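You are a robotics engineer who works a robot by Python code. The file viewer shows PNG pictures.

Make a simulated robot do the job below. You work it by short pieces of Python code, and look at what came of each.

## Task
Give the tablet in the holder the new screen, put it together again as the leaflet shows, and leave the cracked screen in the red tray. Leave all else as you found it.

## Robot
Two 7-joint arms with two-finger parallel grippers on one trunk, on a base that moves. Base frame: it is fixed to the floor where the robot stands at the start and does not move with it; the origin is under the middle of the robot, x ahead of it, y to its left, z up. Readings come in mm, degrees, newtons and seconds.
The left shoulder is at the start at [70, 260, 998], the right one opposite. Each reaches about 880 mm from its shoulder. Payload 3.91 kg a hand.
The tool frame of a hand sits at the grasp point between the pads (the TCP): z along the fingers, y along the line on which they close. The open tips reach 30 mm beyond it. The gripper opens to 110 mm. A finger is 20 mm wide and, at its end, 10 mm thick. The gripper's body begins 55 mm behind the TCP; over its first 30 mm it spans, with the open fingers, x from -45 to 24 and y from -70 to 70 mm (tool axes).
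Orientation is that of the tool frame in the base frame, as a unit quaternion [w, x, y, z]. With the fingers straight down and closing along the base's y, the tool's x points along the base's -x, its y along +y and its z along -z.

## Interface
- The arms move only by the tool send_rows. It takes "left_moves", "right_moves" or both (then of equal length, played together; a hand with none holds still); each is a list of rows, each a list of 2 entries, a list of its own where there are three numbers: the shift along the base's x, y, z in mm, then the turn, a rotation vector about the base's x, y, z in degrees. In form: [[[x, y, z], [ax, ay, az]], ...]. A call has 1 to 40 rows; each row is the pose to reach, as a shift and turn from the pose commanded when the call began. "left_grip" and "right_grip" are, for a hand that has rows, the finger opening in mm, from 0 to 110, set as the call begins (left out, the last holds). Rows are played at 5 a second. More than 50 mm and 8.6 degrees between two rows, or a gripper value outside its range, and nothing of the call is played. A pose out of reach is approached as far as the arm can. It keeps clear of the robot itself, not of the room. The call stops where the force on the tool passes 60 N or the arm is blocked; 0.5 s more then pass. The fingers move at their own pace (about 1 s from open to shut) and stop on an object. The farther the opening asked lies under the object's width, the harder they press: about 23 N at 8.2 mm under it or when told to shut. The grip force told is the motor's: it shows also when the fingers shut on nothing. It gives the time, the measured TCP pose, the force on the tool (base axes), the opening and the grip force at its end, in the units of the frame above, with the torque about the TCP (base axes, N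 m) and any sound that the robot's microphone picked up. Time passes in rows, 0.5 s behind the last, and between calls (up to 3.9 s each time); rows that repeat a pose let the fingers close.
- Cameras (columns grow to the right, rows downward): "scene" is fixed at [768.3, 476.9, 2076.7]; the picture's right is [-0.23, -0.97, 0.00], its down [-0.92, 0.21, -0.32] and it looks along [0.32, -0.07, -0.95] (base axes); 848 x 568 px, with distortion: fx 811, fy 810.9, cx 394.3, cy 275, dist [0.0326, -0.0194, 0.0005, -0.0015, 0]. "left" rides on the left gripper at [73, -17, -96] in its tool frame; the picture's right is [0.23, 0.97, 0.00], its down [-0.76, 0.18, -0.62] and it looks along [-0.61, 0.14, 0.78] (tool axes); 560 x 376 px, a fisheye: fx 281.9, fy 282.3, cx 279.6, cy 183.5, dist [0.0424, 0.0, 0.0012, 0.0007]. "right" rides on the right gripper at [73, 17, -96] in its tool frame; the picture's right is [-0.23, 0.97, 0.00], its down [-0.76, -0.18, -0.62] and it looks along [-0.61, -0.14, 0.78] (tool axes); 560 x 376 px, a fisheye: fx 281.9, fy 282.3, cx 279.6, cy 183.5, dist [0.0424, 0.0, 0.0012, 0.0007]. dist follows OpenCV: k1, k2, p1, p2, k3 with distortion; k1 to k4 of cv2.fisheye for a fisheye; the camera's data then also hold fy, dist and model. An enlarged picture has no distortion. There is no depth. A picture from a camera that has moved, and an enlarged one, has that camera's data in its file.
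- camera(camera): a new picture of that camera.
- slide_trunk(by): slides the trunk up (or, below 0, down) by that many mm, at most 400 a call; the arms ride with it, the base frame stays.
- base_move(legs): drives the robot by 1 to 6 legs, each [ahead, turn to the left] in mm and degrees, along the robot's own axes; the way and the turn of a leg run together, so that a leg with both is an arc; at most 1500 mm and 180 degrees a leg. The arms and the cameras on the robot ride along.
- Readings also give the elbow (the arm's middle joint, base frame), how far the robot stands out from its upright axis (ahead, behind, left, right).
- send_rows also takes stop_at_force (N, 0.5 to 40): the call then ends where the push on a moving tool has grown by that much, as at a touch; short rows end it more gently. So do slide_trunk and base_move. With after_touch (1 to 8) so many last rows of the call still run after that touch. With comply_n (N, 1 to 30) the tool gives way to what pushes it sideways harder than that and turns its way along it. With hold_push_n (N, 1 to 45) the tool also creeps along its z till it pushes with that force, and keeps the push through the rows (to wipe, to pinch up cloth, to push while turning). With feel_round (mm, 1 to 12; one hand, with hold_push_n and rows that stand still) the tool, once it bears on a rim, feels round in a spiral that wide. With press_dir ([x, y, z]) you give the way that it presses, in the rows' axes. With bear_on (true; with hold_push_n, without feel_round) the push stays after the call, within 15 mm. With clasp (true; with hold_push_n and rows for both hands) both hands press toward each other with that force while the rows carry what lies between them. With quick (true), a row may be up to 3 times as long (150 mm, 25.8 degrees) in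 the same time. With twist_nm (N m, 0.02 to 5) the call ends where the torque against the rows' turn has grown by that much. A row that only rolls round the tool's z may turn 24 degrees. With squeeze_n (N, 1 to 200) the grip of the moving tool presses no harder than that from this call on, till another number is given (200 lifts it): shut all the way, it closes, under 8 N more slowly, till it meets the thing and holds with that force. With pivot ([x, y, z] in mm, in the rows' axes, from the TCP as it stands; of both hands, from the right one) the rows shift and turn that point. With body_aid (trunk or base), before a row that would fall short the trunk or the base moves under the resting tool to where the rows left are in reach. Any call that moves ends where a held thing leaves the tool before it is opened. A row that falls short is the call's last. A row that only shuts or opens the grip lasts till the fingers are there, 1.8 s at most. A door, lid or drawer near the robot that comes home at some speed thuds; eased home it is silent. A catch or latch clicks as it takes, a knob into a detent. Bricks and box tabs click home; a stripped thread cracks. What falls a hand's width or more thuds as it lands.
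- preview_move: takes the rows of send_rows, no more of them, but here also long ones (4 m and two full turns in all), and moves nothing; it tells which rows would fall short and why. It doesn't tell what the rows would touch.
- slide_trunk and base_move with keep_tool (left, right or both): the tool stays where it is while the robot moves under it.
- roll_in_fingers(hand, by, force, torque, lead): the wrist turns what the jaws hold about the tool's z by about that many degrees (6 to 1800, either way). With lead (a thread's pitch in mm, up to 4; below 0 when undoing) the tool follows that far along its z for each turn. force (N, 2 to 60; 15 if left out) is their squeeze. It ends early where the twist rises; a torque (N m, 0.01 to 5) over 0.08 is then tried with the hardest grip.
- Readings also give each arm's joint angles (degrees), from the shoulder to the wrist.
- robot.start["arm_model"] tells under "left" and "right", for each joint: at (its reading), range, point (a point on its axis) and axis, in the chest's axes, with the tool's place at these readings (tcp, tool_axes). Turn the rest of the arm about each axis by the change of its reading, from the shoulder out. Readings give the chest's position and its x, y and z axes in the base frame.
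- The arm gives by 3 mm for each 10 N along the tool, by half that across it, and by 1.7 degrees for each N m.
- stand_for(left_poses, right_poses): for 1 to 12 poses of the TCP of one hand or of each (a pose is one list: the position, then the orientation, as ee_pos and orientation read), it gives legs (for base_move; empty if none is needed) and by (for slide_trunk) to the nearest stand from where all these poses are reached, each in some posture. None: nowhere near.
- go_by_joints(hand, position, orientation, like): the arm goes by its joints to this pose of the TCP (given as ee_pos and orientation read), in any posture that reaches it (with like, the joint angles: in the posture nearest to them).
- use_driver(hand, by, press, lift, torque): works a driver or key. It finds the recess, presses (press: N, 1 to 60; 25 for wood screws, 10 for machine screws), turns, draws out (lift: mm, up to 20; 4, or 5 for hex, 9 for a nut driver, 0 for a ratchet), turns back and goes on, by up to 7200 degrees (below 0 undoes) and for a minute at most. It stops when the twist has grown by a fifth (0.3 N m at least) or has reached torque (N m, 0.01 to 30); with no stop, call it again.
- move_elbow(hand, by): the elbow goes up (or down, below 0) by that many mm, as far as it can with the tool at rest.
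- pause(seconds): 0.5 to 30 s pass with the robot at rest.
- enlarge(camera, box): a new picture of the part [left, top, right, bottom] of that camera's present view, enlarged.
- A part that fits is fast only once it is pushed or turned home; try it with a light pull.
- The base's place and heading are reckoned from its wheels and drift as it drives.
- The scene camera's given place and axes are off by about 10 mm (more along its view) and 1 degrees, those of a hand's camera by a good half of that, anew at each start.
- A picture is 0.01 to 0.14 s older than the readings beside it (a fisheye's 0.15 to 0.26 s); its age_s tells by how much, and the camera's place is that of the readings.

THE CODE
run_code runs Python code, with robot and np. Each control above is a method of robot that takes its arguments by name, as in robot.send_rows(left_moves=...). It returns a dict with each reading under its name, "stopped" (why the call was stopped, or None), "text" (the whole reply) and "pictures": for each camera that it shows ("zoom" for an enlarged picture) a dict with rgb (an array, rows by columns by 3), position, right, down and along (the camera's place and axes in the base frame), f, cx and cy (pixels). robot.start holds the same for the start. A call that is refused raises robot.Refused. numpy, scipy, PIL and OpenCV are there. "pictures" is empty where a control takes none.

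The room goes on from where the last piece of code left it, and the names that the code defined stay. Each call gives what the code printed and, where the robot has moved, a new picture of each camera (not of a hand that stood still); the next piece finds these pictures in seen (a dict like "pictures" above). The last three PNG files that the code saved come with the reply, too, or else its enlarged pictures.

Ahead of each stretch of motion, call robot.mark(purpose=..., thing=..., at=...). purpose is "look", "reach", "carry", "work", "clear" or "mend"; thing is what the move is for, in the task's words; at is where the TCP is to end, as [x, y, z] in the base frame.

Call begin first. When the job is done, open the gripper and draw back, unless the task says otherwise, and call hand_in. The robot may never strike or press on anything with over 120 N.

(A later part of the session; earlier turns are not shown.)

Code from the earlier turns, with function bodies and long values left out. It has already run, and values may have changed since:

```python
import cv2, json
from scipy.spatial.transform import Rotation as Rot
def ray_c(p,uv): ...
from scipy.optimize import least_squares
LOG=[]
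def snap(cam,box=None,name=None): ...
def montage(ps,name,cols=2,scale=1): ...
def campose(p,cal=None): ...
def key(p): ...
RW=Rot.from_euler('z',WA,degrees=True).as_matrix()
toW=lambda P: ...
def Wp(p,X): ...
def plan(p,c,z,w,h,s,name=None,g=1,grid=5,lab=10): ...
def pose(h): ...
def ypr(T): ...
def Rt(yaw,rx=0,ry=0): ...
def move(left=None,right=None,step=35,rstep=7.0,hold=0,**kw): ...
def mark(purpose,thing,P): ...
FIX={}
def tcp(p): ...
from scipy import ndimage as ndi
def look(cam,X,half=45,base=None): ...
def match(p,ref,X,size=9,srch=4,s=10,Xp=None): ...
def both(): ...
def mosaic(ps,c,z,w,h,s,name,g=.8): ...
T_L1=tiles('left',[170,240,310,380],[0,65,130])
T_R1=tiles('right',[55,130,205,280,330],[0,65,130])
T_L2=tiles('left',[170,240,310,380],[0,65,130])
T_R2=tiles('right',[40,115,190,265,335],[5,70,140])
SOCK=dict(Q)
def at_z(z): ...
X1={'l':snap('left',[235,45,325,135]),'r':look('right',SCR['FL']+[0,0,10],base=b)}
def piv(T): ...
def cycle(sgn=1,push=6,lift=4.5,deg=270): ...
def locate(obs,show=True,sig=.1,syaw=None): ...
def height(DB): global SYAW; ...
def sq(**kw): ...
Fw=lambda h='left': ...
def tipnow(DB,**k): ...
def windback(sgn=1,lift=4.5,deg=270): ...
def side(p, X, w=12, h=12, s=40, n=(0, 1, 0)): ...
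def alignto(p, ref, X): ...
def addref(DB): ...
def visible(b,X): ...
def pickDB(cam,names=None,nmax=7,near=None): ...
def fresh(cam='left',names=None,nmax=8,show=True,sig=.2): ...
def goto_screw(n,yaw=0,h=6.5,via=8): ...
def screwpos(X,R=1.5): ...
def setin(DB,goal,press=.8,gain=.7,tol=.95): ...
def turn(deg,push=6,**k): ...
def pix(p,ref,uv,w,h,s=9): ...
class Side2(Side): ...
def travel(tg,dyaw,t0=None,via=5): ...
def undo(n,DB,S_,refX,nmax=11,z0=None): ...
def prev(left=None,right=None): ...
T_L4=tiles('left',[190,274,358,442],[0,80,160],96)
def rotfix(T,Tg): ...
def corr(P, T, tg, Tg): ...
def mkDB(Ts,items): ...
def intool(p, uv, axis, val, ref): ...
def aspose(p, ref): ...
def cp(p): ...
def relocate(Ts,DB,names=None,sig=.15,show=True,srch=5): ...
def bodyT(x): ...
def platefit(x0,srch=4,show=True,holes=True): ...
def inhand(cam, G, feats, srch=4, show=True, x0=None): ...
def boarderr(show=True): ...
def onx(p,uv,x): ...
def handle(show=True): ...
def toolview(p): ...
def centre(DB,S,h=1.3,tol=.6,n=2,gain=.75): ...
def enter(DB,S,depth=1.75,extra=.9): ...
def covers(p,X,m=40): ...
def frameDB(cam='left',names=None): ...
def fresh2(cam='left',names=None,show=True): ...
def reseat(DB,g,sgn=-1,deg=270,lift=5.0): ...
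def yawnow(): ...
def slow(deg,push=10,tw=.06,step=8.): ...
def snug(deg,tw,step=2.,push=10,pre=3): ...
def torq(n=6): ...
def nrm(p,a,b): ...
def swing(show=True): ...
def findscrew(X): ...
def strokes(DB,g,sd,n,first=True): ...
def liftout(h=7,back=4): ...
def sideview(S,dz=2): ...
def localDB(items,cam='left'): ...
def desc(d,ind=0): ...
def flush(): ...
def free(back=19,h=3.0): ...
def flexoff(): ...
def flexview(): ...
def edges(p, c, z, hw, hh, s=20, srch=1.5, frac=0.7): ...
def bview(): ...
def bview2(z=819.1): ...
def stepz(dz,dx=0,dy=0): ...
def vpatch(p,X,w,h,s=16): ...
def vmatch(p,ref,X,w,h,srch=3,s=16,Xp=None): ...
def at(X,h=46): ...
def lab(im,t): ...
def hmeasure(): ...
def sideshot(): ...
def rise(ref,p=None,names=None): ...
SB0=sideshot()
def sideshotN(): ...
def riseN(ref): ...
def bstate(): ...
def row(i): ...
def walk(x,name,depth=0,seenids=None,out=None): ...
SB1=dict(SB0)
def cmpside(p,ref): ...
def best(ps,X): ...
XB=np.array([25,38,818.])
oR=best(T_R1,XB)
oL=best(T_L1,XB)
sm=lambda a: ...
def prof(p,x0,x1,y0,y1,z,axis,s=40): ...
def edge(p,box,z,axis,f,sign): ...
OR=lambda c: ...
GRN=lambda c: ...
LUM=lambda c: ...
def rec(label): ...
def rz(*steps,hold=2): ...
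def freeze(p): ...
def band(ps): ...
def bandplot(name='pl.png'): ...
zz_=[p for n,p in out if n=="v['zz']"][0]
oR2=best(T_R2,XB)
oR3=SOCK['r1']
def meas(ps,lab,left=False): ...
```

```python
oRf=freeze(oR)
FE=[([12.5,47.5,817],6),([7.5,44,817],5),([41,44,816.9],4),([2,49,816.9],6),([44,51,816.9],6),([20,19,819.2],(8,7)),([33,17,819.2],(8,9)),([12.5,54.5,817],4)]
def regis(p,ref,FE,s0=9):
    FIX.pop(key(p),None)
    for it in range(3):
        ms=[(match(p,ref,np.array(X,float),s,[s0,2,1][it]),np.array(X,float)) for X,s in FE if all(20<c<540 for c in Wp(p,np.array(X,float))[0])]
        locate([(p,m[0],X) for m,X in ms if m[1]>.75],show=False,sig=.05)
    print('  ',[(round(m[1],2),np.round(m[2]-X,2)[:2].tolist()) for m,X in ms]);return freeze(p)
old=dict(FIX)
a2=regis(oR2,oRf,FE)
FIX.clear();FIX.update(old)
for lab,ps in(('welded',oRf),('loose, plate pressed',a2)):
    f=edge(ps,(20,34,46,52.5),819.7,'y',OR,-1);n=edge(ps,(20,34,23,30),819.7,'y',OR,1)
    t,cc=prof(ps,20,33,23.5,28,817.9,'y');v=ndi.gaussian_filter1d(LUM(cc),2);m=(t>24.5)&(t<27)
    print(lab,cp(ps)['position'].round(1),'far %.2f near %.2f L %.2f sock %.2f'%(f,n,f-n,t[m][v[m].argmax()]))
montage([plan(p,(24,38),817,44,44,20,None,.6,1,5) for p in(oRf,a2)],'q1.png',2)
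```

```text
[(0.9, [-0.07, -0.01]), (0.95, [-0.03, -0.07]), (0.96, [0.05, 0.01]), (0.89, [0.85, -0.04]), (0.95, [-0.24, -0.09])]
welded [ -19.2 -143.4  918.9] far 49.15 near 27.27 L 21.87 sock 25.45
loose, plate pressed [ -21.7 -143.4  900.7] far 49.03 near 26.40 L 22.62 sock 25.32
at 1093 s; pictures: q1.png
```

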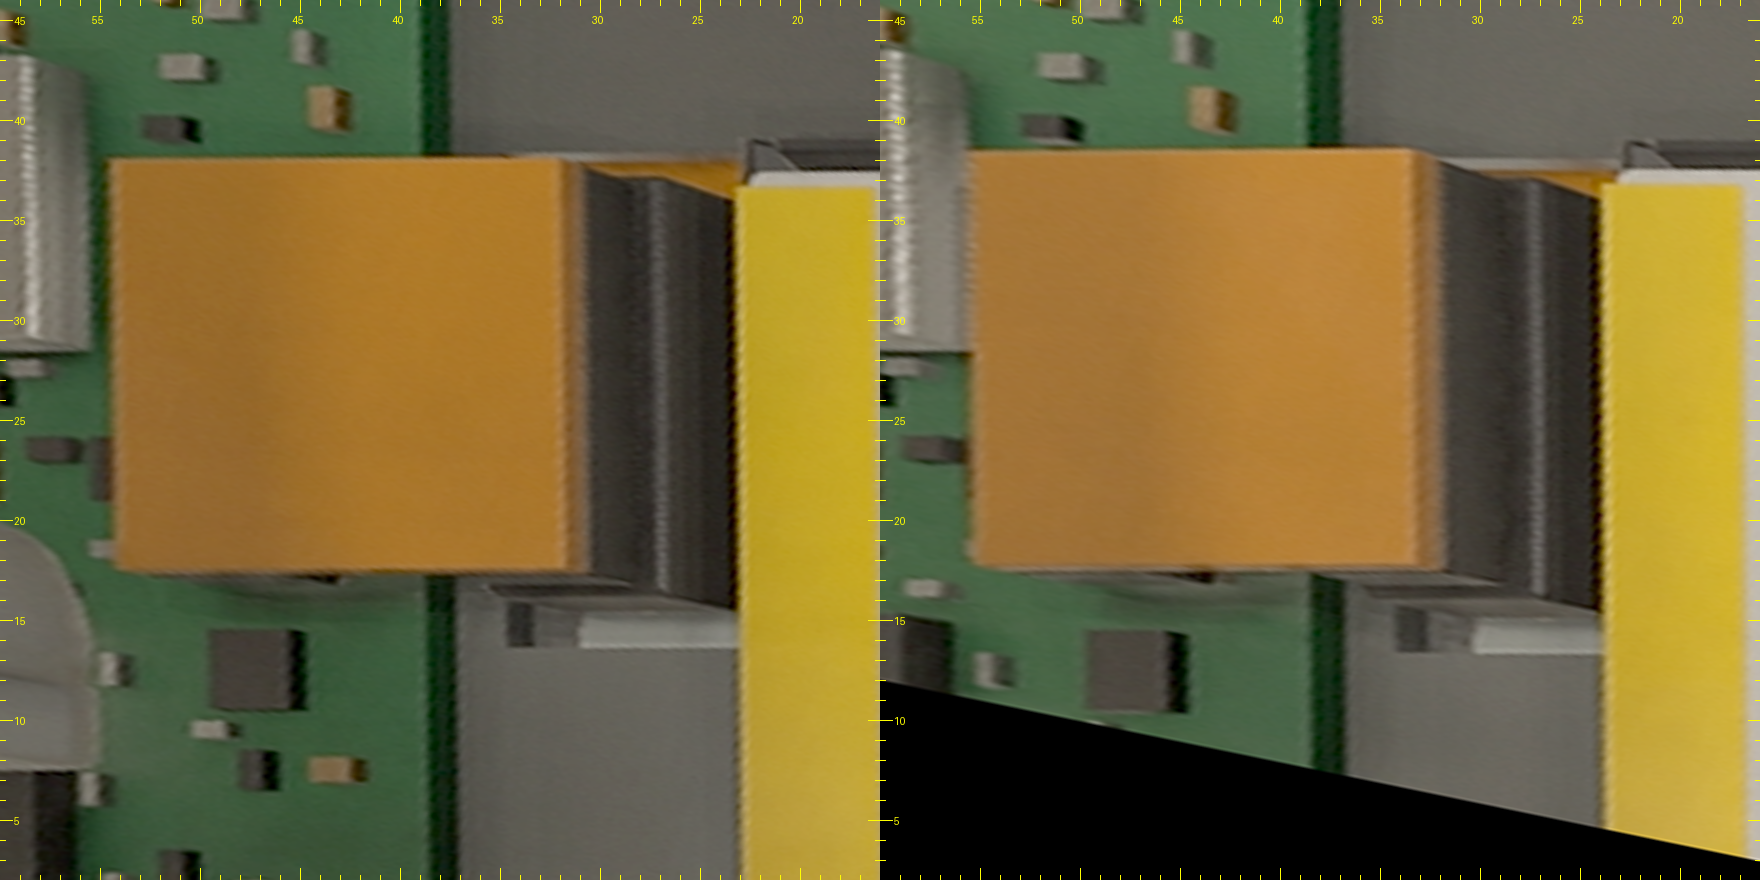

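```python
XS=np.array([0,76,817.4])
cur_=look('right',XS,45)
V=[('L4',best(T_L4,XS)),('L1',best(T_L1,XS)),('R1',best(T_R1,XS)),('now',cur_),('X1',X1['r']),('SB1',SB1)]
for n,p in V:print(n,cp(p)['position'].round(1),Wp(p,XS).round(0))
montage([plan(p,(0,76),817.4,46,34,18,None,.6,1,5) for n,p in V],'q1.png',2)
```

```text
L4 [ 77.5  81.4 959.8] [[405. 322.]]
L1 [-27.8 102.  960.8] [[435. 344.]]
R1 [ -19.2 -143.4  918.9] [[130. 426.]]
now [  8.3 -28.5 930.2] [[265. 285.]]
X1 [ -15.4 -380.9  949.3] [[466. 228.]]
SB1 [ -15.3 -383.7  950.1] [[432. 266.]]
at 1093 s; pictures: q1.png
```

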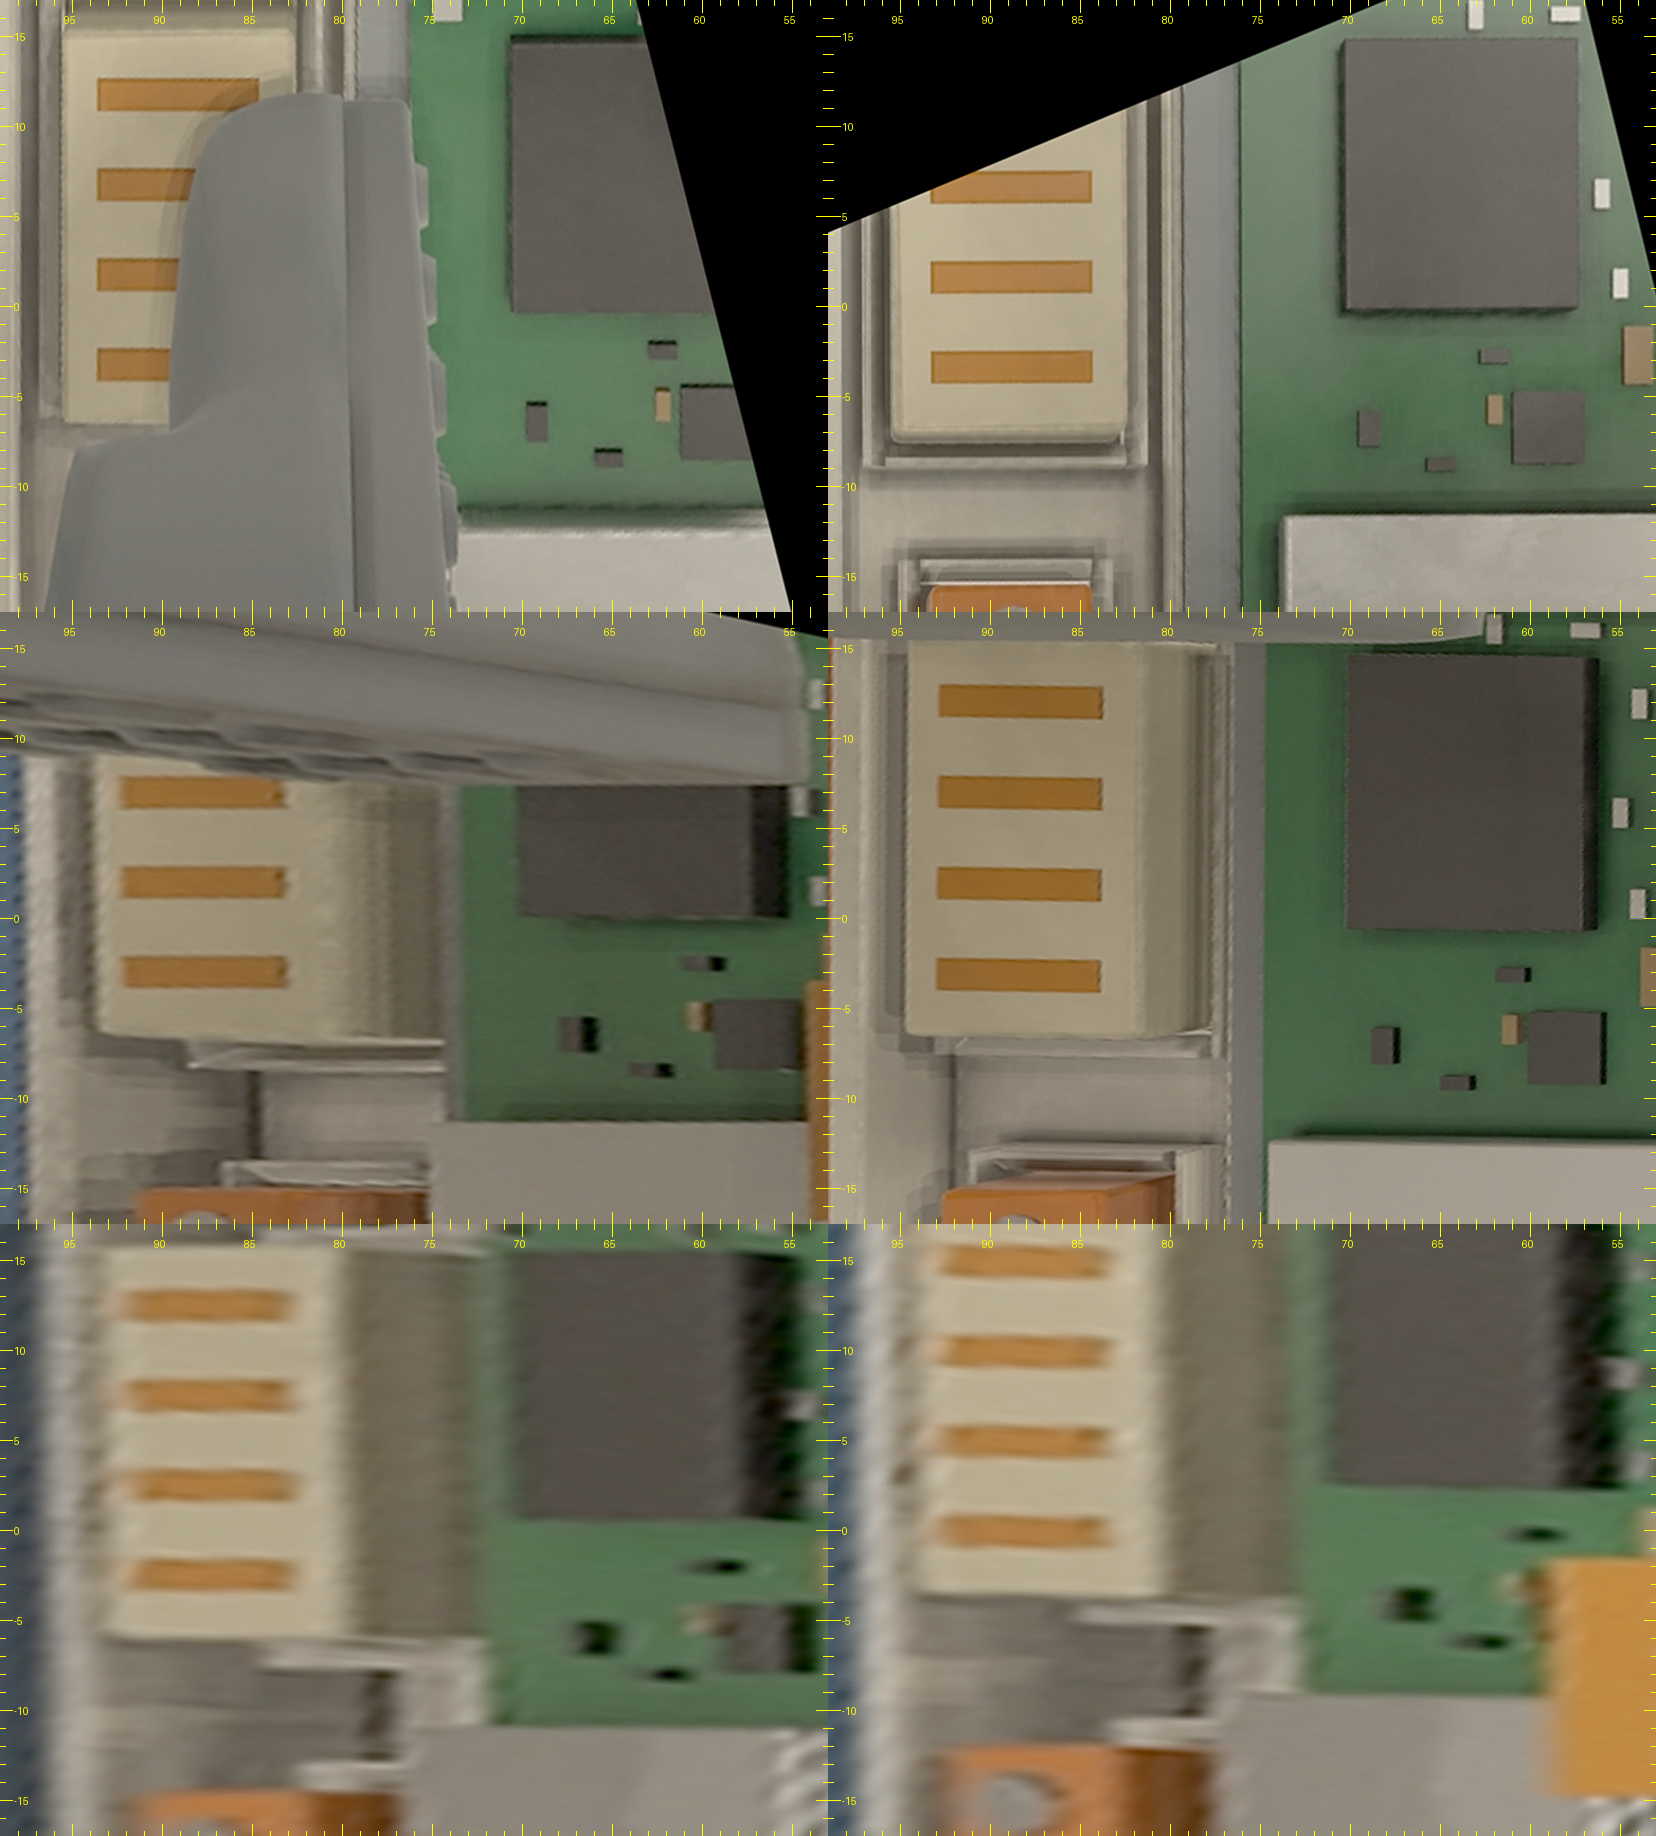

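```python
res={}
SB0q=SB0
for n,p in V[1:]+[('SB0',SB0),('zz',zz_)]:
    o=cp(p)['position']
    t,c=prof(p,-9,11,86.5,89.5,817.4,'x');v=ndi.gaussian_filter1d(OR(c),8);pk=[t[i] for i in range(20,len(v)-20) if v[i]==v[max(0,i-80):i+80].max() and v[i]>v.mean()]
    pk=[x for x in pk if (x<6 or n not in('L1','R1'))]
    sf=np.mean([edge(p,(x-.45,x+.45,90.5,94.3+(.6 if n in('SB1','SB0') else 0),),817.4,'y',OR,-1) for x in pk]);sn=np.mean([edge(p,(x-.45,x+.45,81.5,86),817.4,'y',OR,1) for x in pk])
    x0=3.5;x1=6.8
    cf=edge(p,(x0,x1+ (0 if n=='R1' else 6),68.5,71.8),817.4,'y',GRN,1)
    cn=edge(p,(x0,x1+ (0 if n=='R1' else 6),56.3,60.5),817.4,'y',GRN,-1) if n=='L1' else edge(p,(x0,x1+ (0 if n=='R1' else 6),56.3,60.5),817.4,'y',LUM,1)
    be=edge(p,(-8,6,71.3,77),817.4,'y',GRN,-1)
    sl=lambda y:(y-o[1])/(o[2]-817.4)
    res[n]=dict(s=(sf+sn)/2,sl=sl(89),c=(cf+cn)/2,cl=sl(64),cf=cf,b=be,bl=sl(76))
    print(n,np.round(pk,1),'stripes %.2f %.2f (%.2f) chip %.2f %.2f (%.2f) board edge %.2f | s-c %.2f s-b %.2f'%(sf,sn,sf-sn,cf,cn,cf-cn,be,(sf+sn-cf-cn)/2,(sf+sn)/2-be))
```

```text
L1 [-3.2  1.3] stripes 93.29 84.34 (8.95) chip 70.37 57.32 (13.05) board edge 76.06 | s-c 24.97 s-b 12.76
R1 [-2.9  2.1] stripes 92.28 83.38 (8.90) chip 70.38 57.32 (13.05) board edge 73.33 | s-c 23.98 s-b 14.50
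now [-3.2  1.8  6.7] stripes 92.97 83.97 (9.01) chip 70.23 57.07 (13.16) board edge 74.81 | s-c 24.82 s-b 13.66
X1 [-2.5  2.5  7.5] stripes 92.39 82.84 (9.55) chip 70.45 57.92 (12.52) board edge 72.53 | s-c 23.42 s-b 15.08
SB1 [-0.1  4.9  9.9] stripes 92.86 83.90 (8.96) chip 71.15 58.42 (12.72) board edge 73.05 | s-c 23.59 s-b 15.33
SB0 [-0.1  4.9  9.9] stripes 93.86 83.93 (9.93) chip 71.22 58.55 (12.68) board edge 73.35 | s-c 24.01 s-b 15.55
code357:8: RuntimeWarning: invalid value encountered in scalar divide
  t,c=prof(p,*box,z,axis);v=ndi.gaussian_filter1d(f(c),2);g=np.gradient(v)*sign;i=g[3:-3].argmax()+3;w=np.clip(g[max(i-6,0):i+7]-g[i]*.4,0,None);return float((t[max(i-6,0):i+7]*w).sum()/w.sum())
zz [-2.9  5.8  9.7] stripes nan 82.24 (nan) chip 71.67 58.78 (12.89) board edge 74.79 | s-c nan s-b nan
at 1093 s; pictures: none, as the robot has not moved
```

```python
r=robot.camera(camera='left');print([k for k in r]);print(r['text'][:800])
print(LOG[24]['text'][:1500])
for i,r in enumerate(LOG):
    if 'turned' in r['text'] and i<60:print(i,r['text'][:1800])
```

```text
['stopped', 'text', 'taken', 'pictures']
taken
clock: 64.0
left_ee_pos: [1017.7, 227.5, 863.8]
left_orientation: [0.001, 0.891, 0.454, 0.001]
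left_ft_force: [-0.7, -0.7, 0.1]
left_ft_torque: [-0.03, 0.02, 0.02]
left_grip_width: 23.7
left_gripper_force: 0.2
left_joint angles: [104.9, 18.3, -112.3, 132.7, -67.8, -1.1, 113.6]
left_elbow: [1188.2, 359.6, 1219.0]
right_ee_pos: [975.5, 155.7, 848.5]
right_orientation: [0.171, -0.441, 0.877, 0.085]
right_ft_force: [-0.8, -0.8, 1.2]
right_ft_torque: [0.08, 0.02, 0.02]
right_grip_width: 88.2
right_gripper_force: 0.1
right_joint angles: [92.9, 4.5, -102.9, 114.4, -56.2, -8.9, 105.3]
right_elbow: [824.4, -134.3, 1151.3]
right joints allow a turn about the tool's z of: [70.0, -280.0]
trunk travel left (down, up): [-648.0, 292.0]
robot x, y, heading: [632.8, 350.8, -38.3]
stands out: [514.0, 284.0, 429.0, 332.0]
chest position: [633.7, 349.4, 1137.7]
chest axes: [[0.7843, -0.6204, -0.0001], [0.6204, 0.7843, 0.0], [0.0001, -0.0001, 1.0]]
heard: pop
stopped in row 7 (right hand): the force on the tool changed by as much as was asked; the commanded pose now lies on the row's line, as far along as the tool got
48 clock: 169.0
left_ee_pos: [1083.8, 210.7, 907.8]
left_orientation: [0.0, 0.702, 0.712, 0.0]
left_ft_force: [0.4, -0.3, -0.9]
left_ft_torque: [-0.03, -0.02, 0.0]
left_grip_width: 13.3
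left_gripper_force: 23.1
left_joint angles: [103.7, 26.3, -102.3, 122.1, -78.2, 7.1, 134.5]
left_elbow: [1208.5, 407.2, 1215.8]
right_ee_pos: [837.9, -35.7, 900.6]
right_orientation: [0.192, -0.442, 0.87, 0.103]
right_ft_force: [0.8, -0.1, -0.2]
right_ft_torque: [0.01, 0.0, -0.02]
right_grip_width: 88.2
right_gripper_force: 0.1
right_joint angles: [98.7, 46.5, -102.2, 132.2, -56.8, 3.9, 83.9]
right_elbow: [590.2, -271.5, 1173.5]
trunk travel left (down, up): [-650.0, 290.0]
robot x, y, heading: [632.8, 350.8, -38.3]
stands out: [498.0, 284.0, 468.0, 586.0]
chest position: [632.8, 349.3, 1140.0]
chest axes: [[0.7843, -0.6204, -0.0001], [0.6204, 0.7843, 0.0001], [0.0, -0.0002, 1.0]]
turned: -61.0
at 1093 s; pictures: none, as the robot has not moved
```

```python
P0,T0=tcp(T_R1[0]);print(P0,ypr(T0),toW(T_R1[0]['P']),ypr(RW.T@T_R1[0]['T']))
PR1=toW(T_R1[0]['P']);TR1=RW.T@T_R1[0]['T']
mark('clear','bridge cable',PR1)
rz((0,0,1.2),(0,0,3.5),(0,-1,7),hold=0)
P,T=pose('right')
r=move(right=[(P+[-3,-20,10],Rt(90,9)),(PR1,TR1)],hold=1,right_grip=88)
for p in T_R1:print(round(p['f']),round(p['cx']),round(p['cy']),end=' | ')
```

```text
[ -0.22 -51.09 864.52] [90.13 21.95 -0.03] [ -0.85 -51.48 866.4 ] [89.79 21.97 -0.28]
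t 1095.2 stopped: None ["right joints allow a turn about the tool's z of: [90.0, -280.0]"]
right P [ -0.83 -51.84 867.1 ] ypr [89.58 21.38 -0.42] F [-0.34  0.12 -0.2 ] M [-0.01  0.03  0.03] w 88.4 gf 0.1 q [76, 5, -104, 105, -56, -19, 91]
837 979 822 | 1119 766 921 | 1269 421 965 | 1231 28 953 | 1126 -193 923 | 990 1042 596 | 1329 816 656 | 1503 434 680 | 1476 2 678 | 1342 -243 658 | 1098 1093 307 | 1424 833 311 | 1599 437 313 | 1571 -2 312 | 1436 -259 311 |
at 1095 s; pictures: scene, right
```

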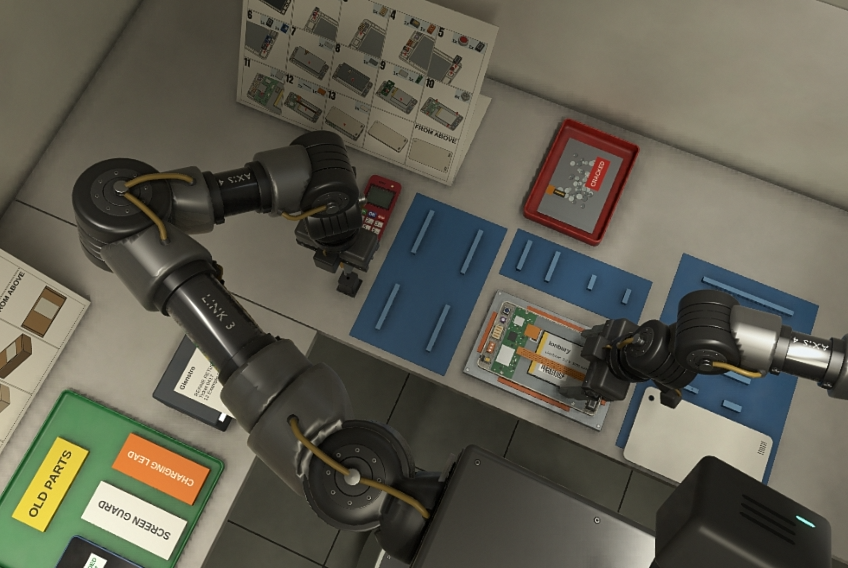

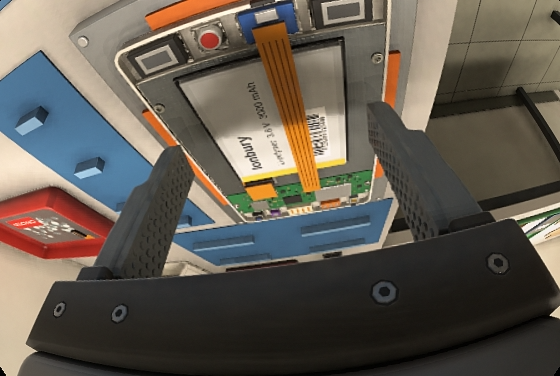

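```python
TR1f=[freeze(p) for p in T_R1]
FR_=[('cam',[43,89,818],(16,11)),('purple',[27,89,817.5],(14,10)),('sim',[0,88,817.2],(16,10)),('dots',[-24,88.6,817.2],(14,14)),('yellow',[-43,86,817],(14,10)),
 ('spkF',[40,-89.5,817.4],(12,16)),('spkN',[-40.5,-89.3,817.4],(12,16)),('red',[14,-90,819],9),('cornF',[56,-95,817],10),('cornN',[-56,-95,817],10),('wallFL',[55,96,817],(12,10))]
def regfull(FEs,refs,show=True,sig=.04):
    b=snap('right');FIX.pop(key(b),None);ps={n:look('right',np.array(X,float),45,b) for n,X,s in FEs};rf={n:best(refs,X) for n,X,s in FEs}
    for it,sr in enumerate((8,2,1)):
        ms={n:match(ps[n],rf[n],np.array(X,float),s,sr) for n,X,s in FEs}
        locate([(ps[n],ms[n][0],np.array(X,float)) for n,X,s in FEs if ms[n][1]>.85],show=False,sig=sig,syaw=.19)
    if show:print(cp(b)['position'].round(2),cp(refs[0])['position'].round(2),{n:(round(ms[n][1],2),np.round(ms[n][2]-X,2)[:2].tolist()) for n,X,s in FEs})
    return b
bR1=regfull(FR_,TR1f)
HD={'FL':[54.85,57.4,817.7],'NL':[-55.5,58.15,817.7],'FR':[54,-62,816.7],'NR':[-55.9,-62.25,816.7]}
NOW1={n:freeze(look('right',np.array(X),45,bR1)) for n,X in HD.items()}
ims=[]
for n,X in HD.items():
    X=np.array(X);ims+=[cv2.convertScaleAbs(vpatch(p,X+[0,0,0],14,12,36),alpha=1.6) for p in(best(TR1f,X),NOW1[n])]
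montage(ims,'q1.png',4)
```

```text
[ -18.22 -145.25  920.74] [ -19.2  -143.36  918.89] {'cam': (0.93, [0.29, -0.27]), 'purple': (0.65, [0.23, -0.11]), 'sim': (0.92, [0.01, 0.7]), 'dots': (0.25, [0.39, 0.53]), 'yellow': (0.59, [-0.17, 0.65]), 'spkF': (1.0, [0.0, 0.2]), 'spkN': (0.96, [0.02, 0.02]), 'red': (0.87, [-0.03, -0.08]), 'cornF': (0.94, [0.06, 0.14]), 'cornN': (0.95, [-0.08, -0.8]), 'wallFL': (0.85, [0.01, -0.16])}
at 1095 s; pictures: none, as the robot has not moved
```

View /workdir/runs/start0/q1.png

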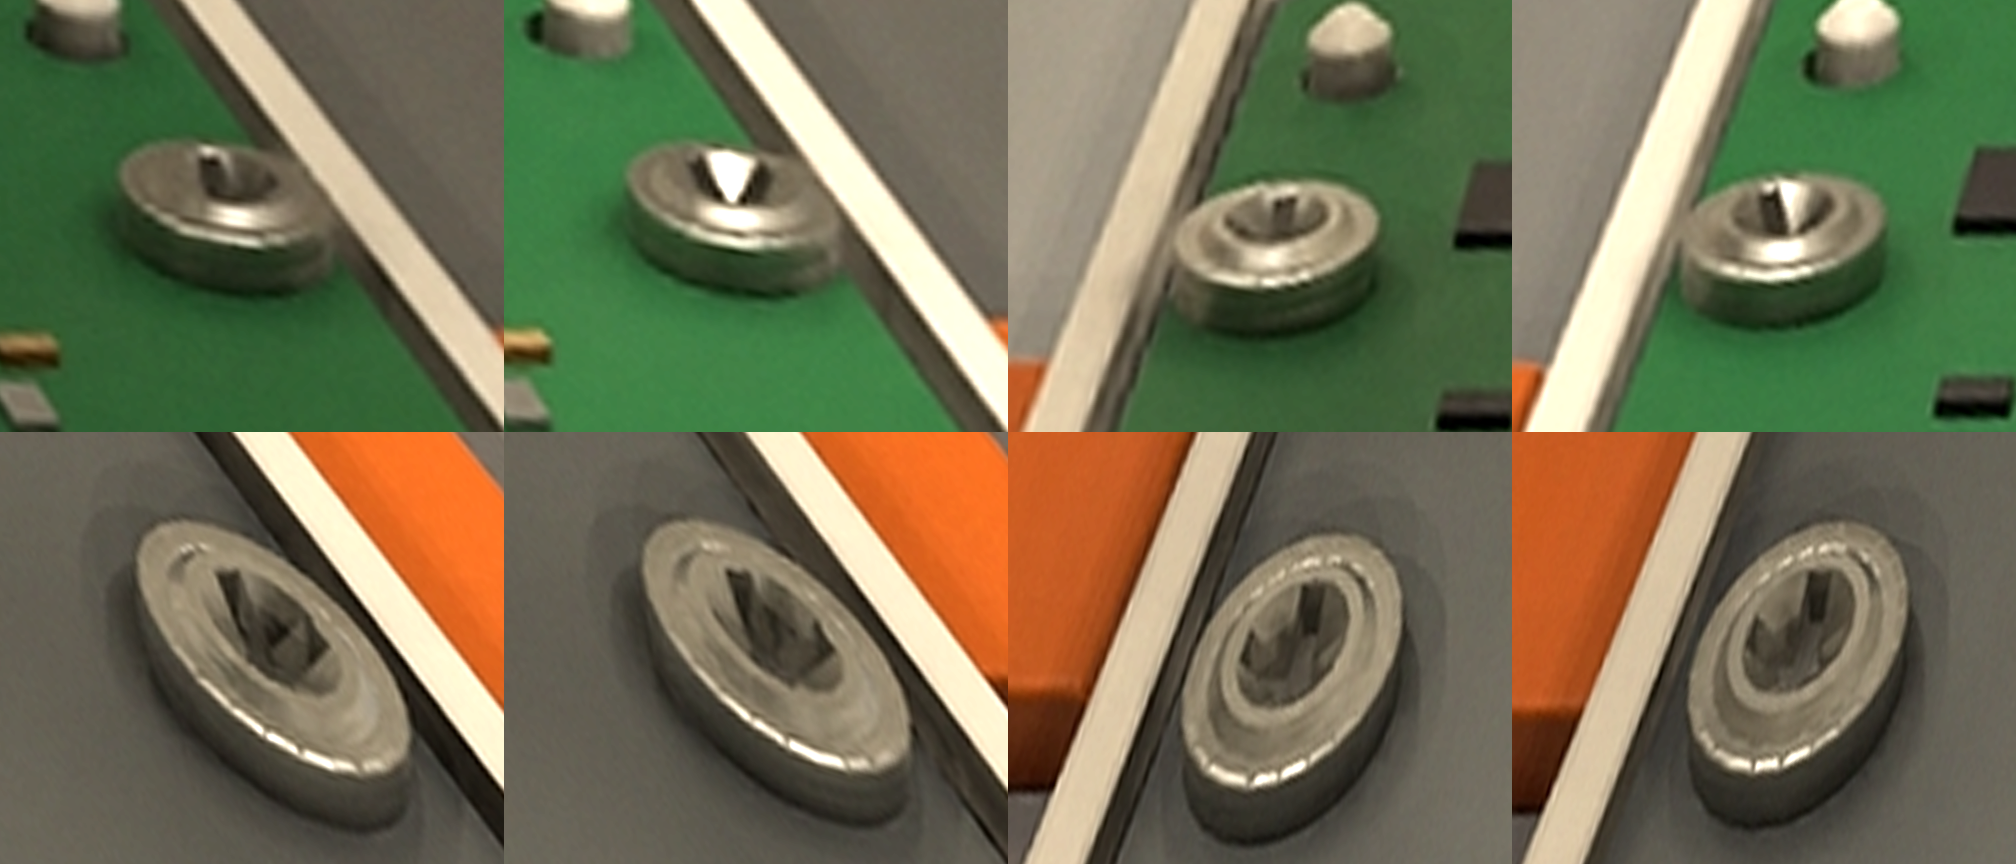

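```python
NT=[look('right',np.array([x,y,817.]),48,bR1) for y in(-92,-62,-25,50) for x in(-50,-25,0,25,50)]
mosaic(TR1f,(0,0),817,215,135,8.5,'q1.png',.7);mosaic(NT,(0,0),817,215,135,8.5,'q2.png',.7)
```

```text
at 1095 s; pictures: q1.png, q2.png
```

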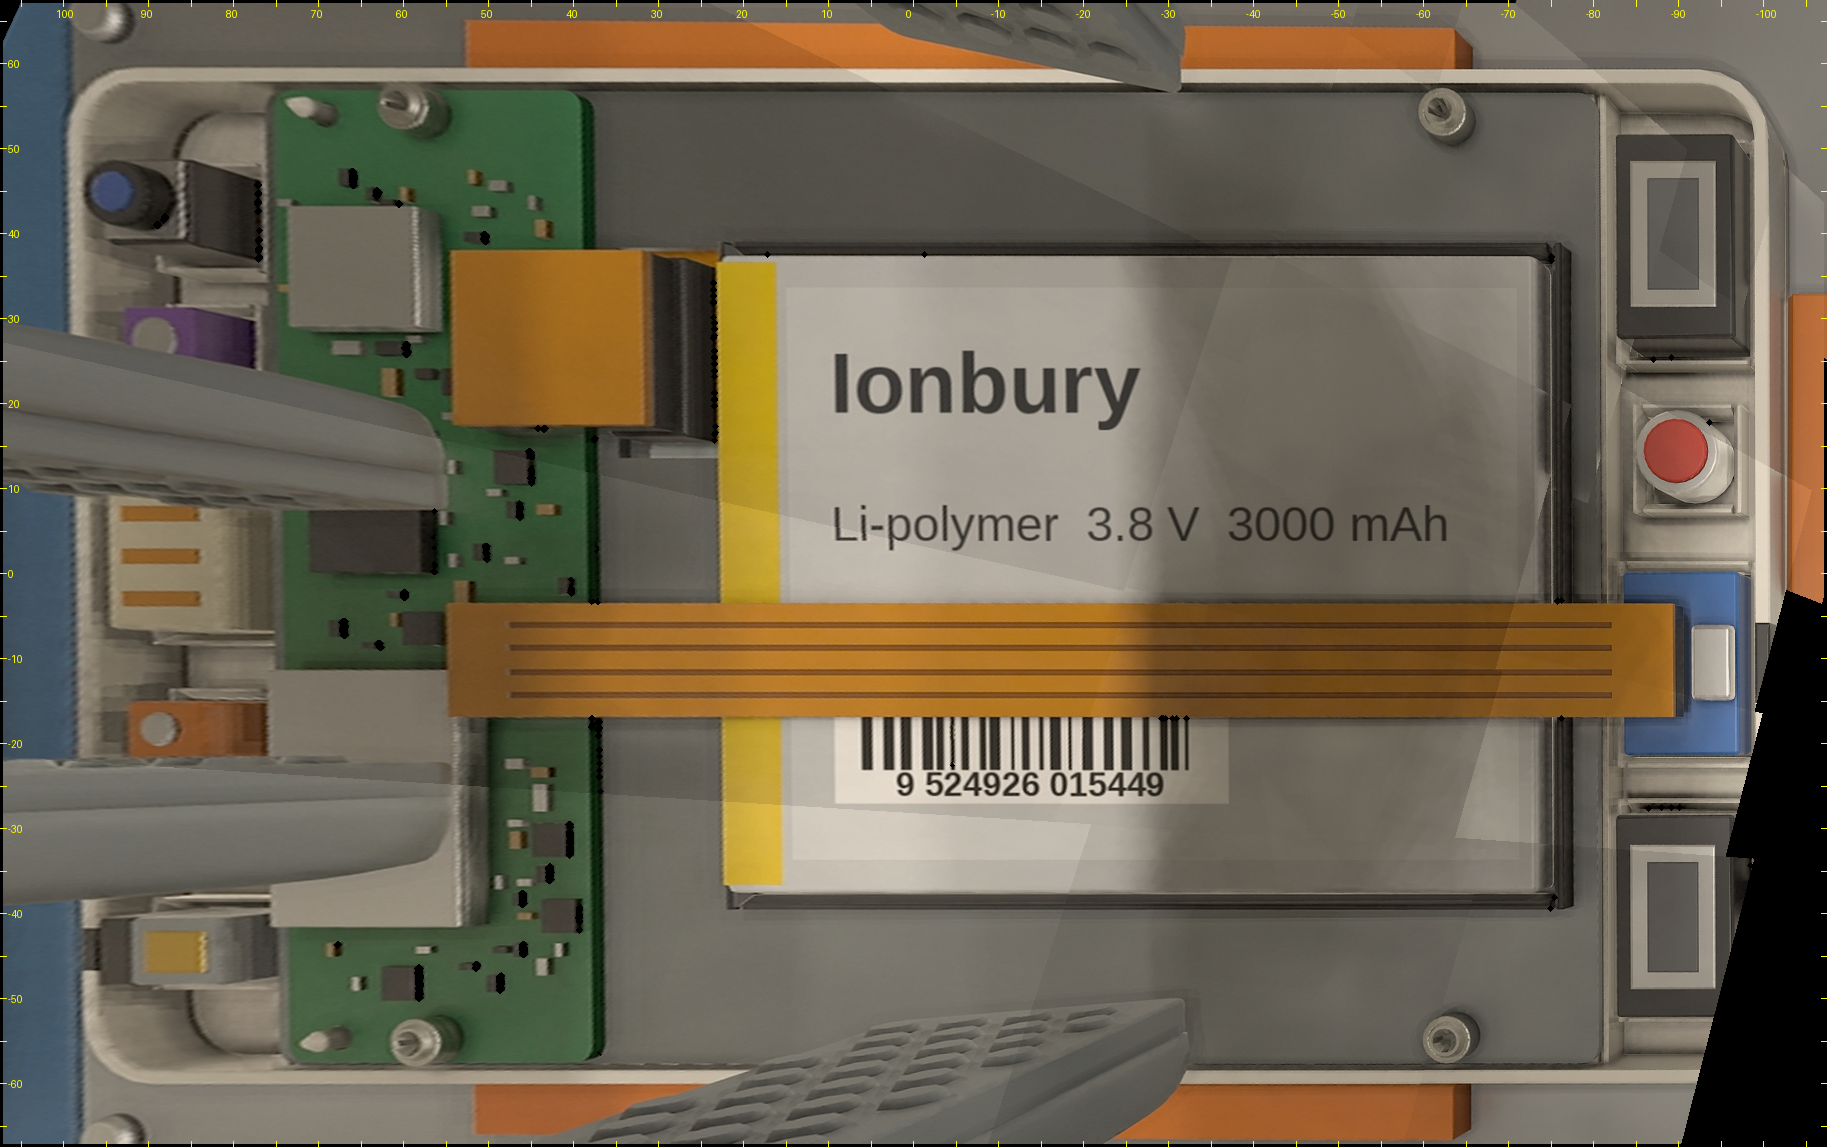

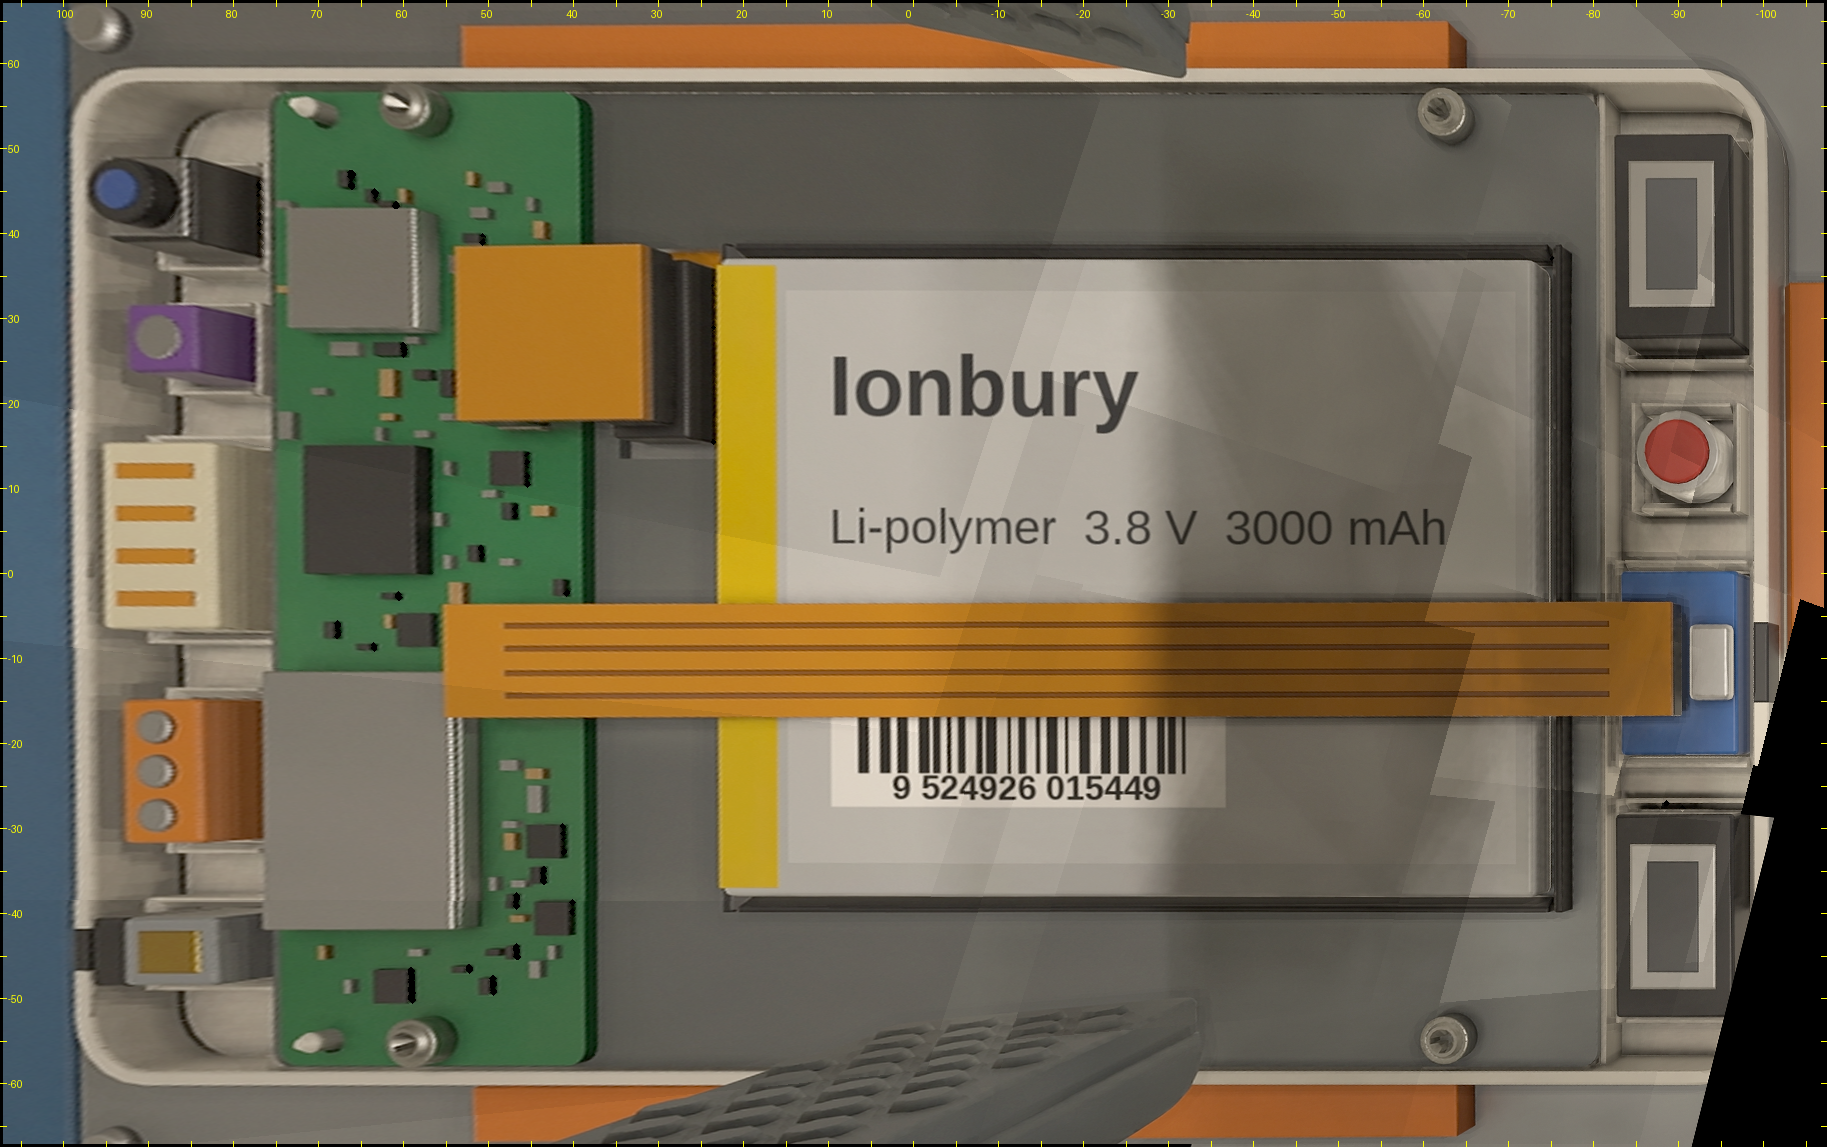

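```python
O1=cp(TR1f[0])['position']
def tru(x,y,z): return O1+(np.array([x,y,817.])-O1)*(O1[2]-z)/(O1[2]-817)
FRF={'lens':(45,93.5,819.6,(8,6)),'sim':(-.5,88,817.2,(12,9)),'dot':(-18,88.5,817.6,(6,5)),'pad':(-44,86.5,816.8,(9,7)),'pinF':(54.3,71.8,818,(3.6,2.6)),'pinN':(-55,70,818,(3.6,2.6)),
 'spkF':(40,-89.3,817.4,(12,18)),'spkN':(-40.3,-88,817.4,(9,18)),'red':(14.3,-89.5,819,(8,8)),'usb':(-10.4,-94,818,(6,10)),'cornFL':(56,94,817,(9,7)),'cornNL':(-56,93,817,(9,7)),'cornFR':(56,-95.5,817,(8,8)),'ribN':(-55,-82.5,815,(3,7)),'ribF':(54,-83,815,(3,7))}
OTH={'FL':(54.6,58.6,817.3,(7.5,5)),'NL':(-54.9,57.5,817.3,(7.5,5)),'FR':(53.7,-62.6,816.3,(6.6,5.4)),'NR':(-54.3,-63.2,816.3,(6.6,5.4)),
 'bF':(44,48,816.9,(10,8)),'bF2':(45,63,816.9,(8,4)),'bM':(8,47,816.9,(10,11)),'bN':(-44,47,816.9,(11,10)),'bN2':(-47,62,816.9,(12,8)),'bN3':(-27,44,816.9,(8,12)),
 'rimFR':(37.5,-76,816,(5,4)),'rimNR':(-38.3,-76,816,(5,4)),'rimFL':(38.3,20.5,816,(4,2)),'rimNL':(-38.7,20.5,816,(4,2.4)),'win':(14.2,34,815.1,(3,2.2)),'sock':(17,26,817,(4,3)),'plateF':(55.5,-79.8,815.1,(2.4,2.4)),'flexL':(-10,49,819.7,(8,12)),'flexR':(-10,-82,819.7,(6,12))}
def compare(FRF=FRF,OTH=OTH,show=True):
    b=snap('right');k=key(b)
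    if k not in FIX:regfull(FR_,TR1f,False)
    al={**FRF,**OTH};Xs={n:tru(*v[:3]) for n,v in al.items()};ps={n:look('right',Xs[n],45,b) for n in al};rf={n:best(TR1f,Xs[n]) for n in al}
    R0,o0=campose(b);R0=RW.T@R0;o0=toW(o0)
    for it,sr in enumerate((2.5,1,.8)):
        ms={n:match(ps[n],rf[n],Xs[n],al[n][3],sr,s=20) for n in al};use=[n for n in FRF if ms[n][1]>.8];rc={n:ray_c(ps[n],ms[n][0])[0] for n in use}
        def f(x):
            R=Rot.from_rotvec(np.radians(x[:3])).as_matrix()@R0;r=[]
            for n in use:
                c=R.T@(Xs[n]-o0-x[3:]);r.append((c/np.linalg.norm(c)-rc[n])/2e-4)
            return np.ravel(r)
        s=least_squares(f,np.r_[0,0,0,FIX[k][1]],loss='soft_l1');FIX[k]=(Rot.from_rotvec(np.radians(s.x[:3])).as_matrix(),s.x[3:])
    ms={n:match(ps[n],rf[n],Xs[n],al[n][3],.8,s=20) for n in al};o=cp(b)['position'];print(s.x.round(2),o.round(1))
    for n in al:
        X=Xs[n];sl=(X-o)[:2]/(o[2]-X[2]);d=(ms[n][2]-X)[:2]
        if show:print('%-7s d %6.2f %6.2f ncc %.2f slope %5.2f %5.2f  as dz %.3f'%(n,*d,ms[n][1],*sl,d@sl/(sl@sl)))
    return {n:freeze(p) for n,p in ps.items()}
C1=compare()
```

```text
[ 0.09 -0.11  0.93  2.31 -1.97 -1.58] [ -18.5 -145.4  920.6]
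lens    d   0.30  -0.28 ncc 0.94 slope  0.61  2.31  as dz -0.083
sim     d   0.00   0.38 ncc 0.96 slope  0.17  2.25  as dz 0.166
dot     d   0.42   0.29 ncc 0.60 slope  0.01  2.26  as dz 0.130
pad     d  -0.02  -0.08 ncc 0.57 slope -0.25  2.24  as dz -0.033
pinF    d   0.08  -0.04 ncc 0.94 slope  0.70  2.10  as dz -0.005
pinN    d  -0.01   0.24 ncc 0.95 slope -0.35  2.08  as dz 0.113
spkF    d  -0.05   0.05 ncc 0.99 slope  0.57  0.54  as dz -0.009
spkN    d   0.01  -0.21 ncc 0.92 slope -0.21  0.55  as dz -0.340
red     d  -0.12  -0.29 ncc 0.96 slope  0.32  0.54  as dz -0.493
usb     d   0.01   0.01 ncc 0.98 slope  0.08  0.50  as dz 0.024
cornFL  d   0.05  -0.10 ncc 0.97 slope  0.72  2.31  as dz -0.035
cornNL  d  -0.15  -0.30 ncc 0.82 slope -0.36  2.30  as dz -0.117
cornFR  d   0.09   0.01 ncc 0.96 slope  0.72  0.48  as dz 0.096
ribN    d  -0.02   0.03 ncc 0.94 slope -0.35  0.61  as dz 0.052
ribF    d  -0.05   0.05 ncc 0.93 slope  0.70  0.60  as dz -0.007
FL      d  -0.20  -0.04 ncc 0.58 slope  0.71  1.97  as dz -0.052
NL      d  -0.10  -0.02 ncc 0.66 slope -0.35  1.96  as dz 0.001
FR      d  -0.00  -0.07 ncc 0.95 slope  0.70  0.80  as dz -0.052
NR      d  -0.03  -0.01 ncc 0.99 slope -0.35  0.79  as dz 0.005
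bF      d  -0.18   0.25 ncc 0.95 slope  0.60  1.87  as dz 0.095
bF2     d  -0.21   0.19 ncc 0.98 slope  0.61  2.01  as dz 0.055
bM      d  -0.16   0.16 ncc 0.96 slope  0.26  1.86  as dz 0.071
bN      d  -0.22   0.25 ncc 0.94 slope -0.25  1.86  as dz 0.146
bN2     d  -0.26   0.40 ncc 0.94 slope -0.27  2.00  as dz 0.211
bN3     d  -0.25   0.33 ncc 0.94 slope -0.08  1.83  as dz 0.188
rimFR   d  -0.34  -0.20 ncc 0.94 slope  0.54  0.67  as dz -0.428
rimNR   d  -0.34  -0.12 ncc 0.97 slope -0.19  0.67  as dz -0.033
rimFL   d  -0.38  -0.24 ncc 0.92 slope  0.55  1.60  as dz -0.210
rimNL   d  -0.31  -0.00 ncc 0.90 slope -0.19  1.60  as dz 0.022
win     d  -0.21  -0.20 ncc 0.93 slope  0.32  1.73  as dz -0.131
sock    d  -0.31  -0.26 ncc 0.90 slope  0.34  1.65  as dz -0.189
plateF  d   0.01   0.01 ncc 0.92 slope  0.72  0.63  as dz 0.013
flexL   d  -0.09   0.39 ncc 0.97 slope  0.08  1.88  as dz 0.206
flexR   d   0.11   0.06 ncc 0.98 slope  0.08  0.61  as dz 0.114
at 1095 s; pictures: 5130_zoom.png, 5131_zoom.png, 5132_zoom.png
```

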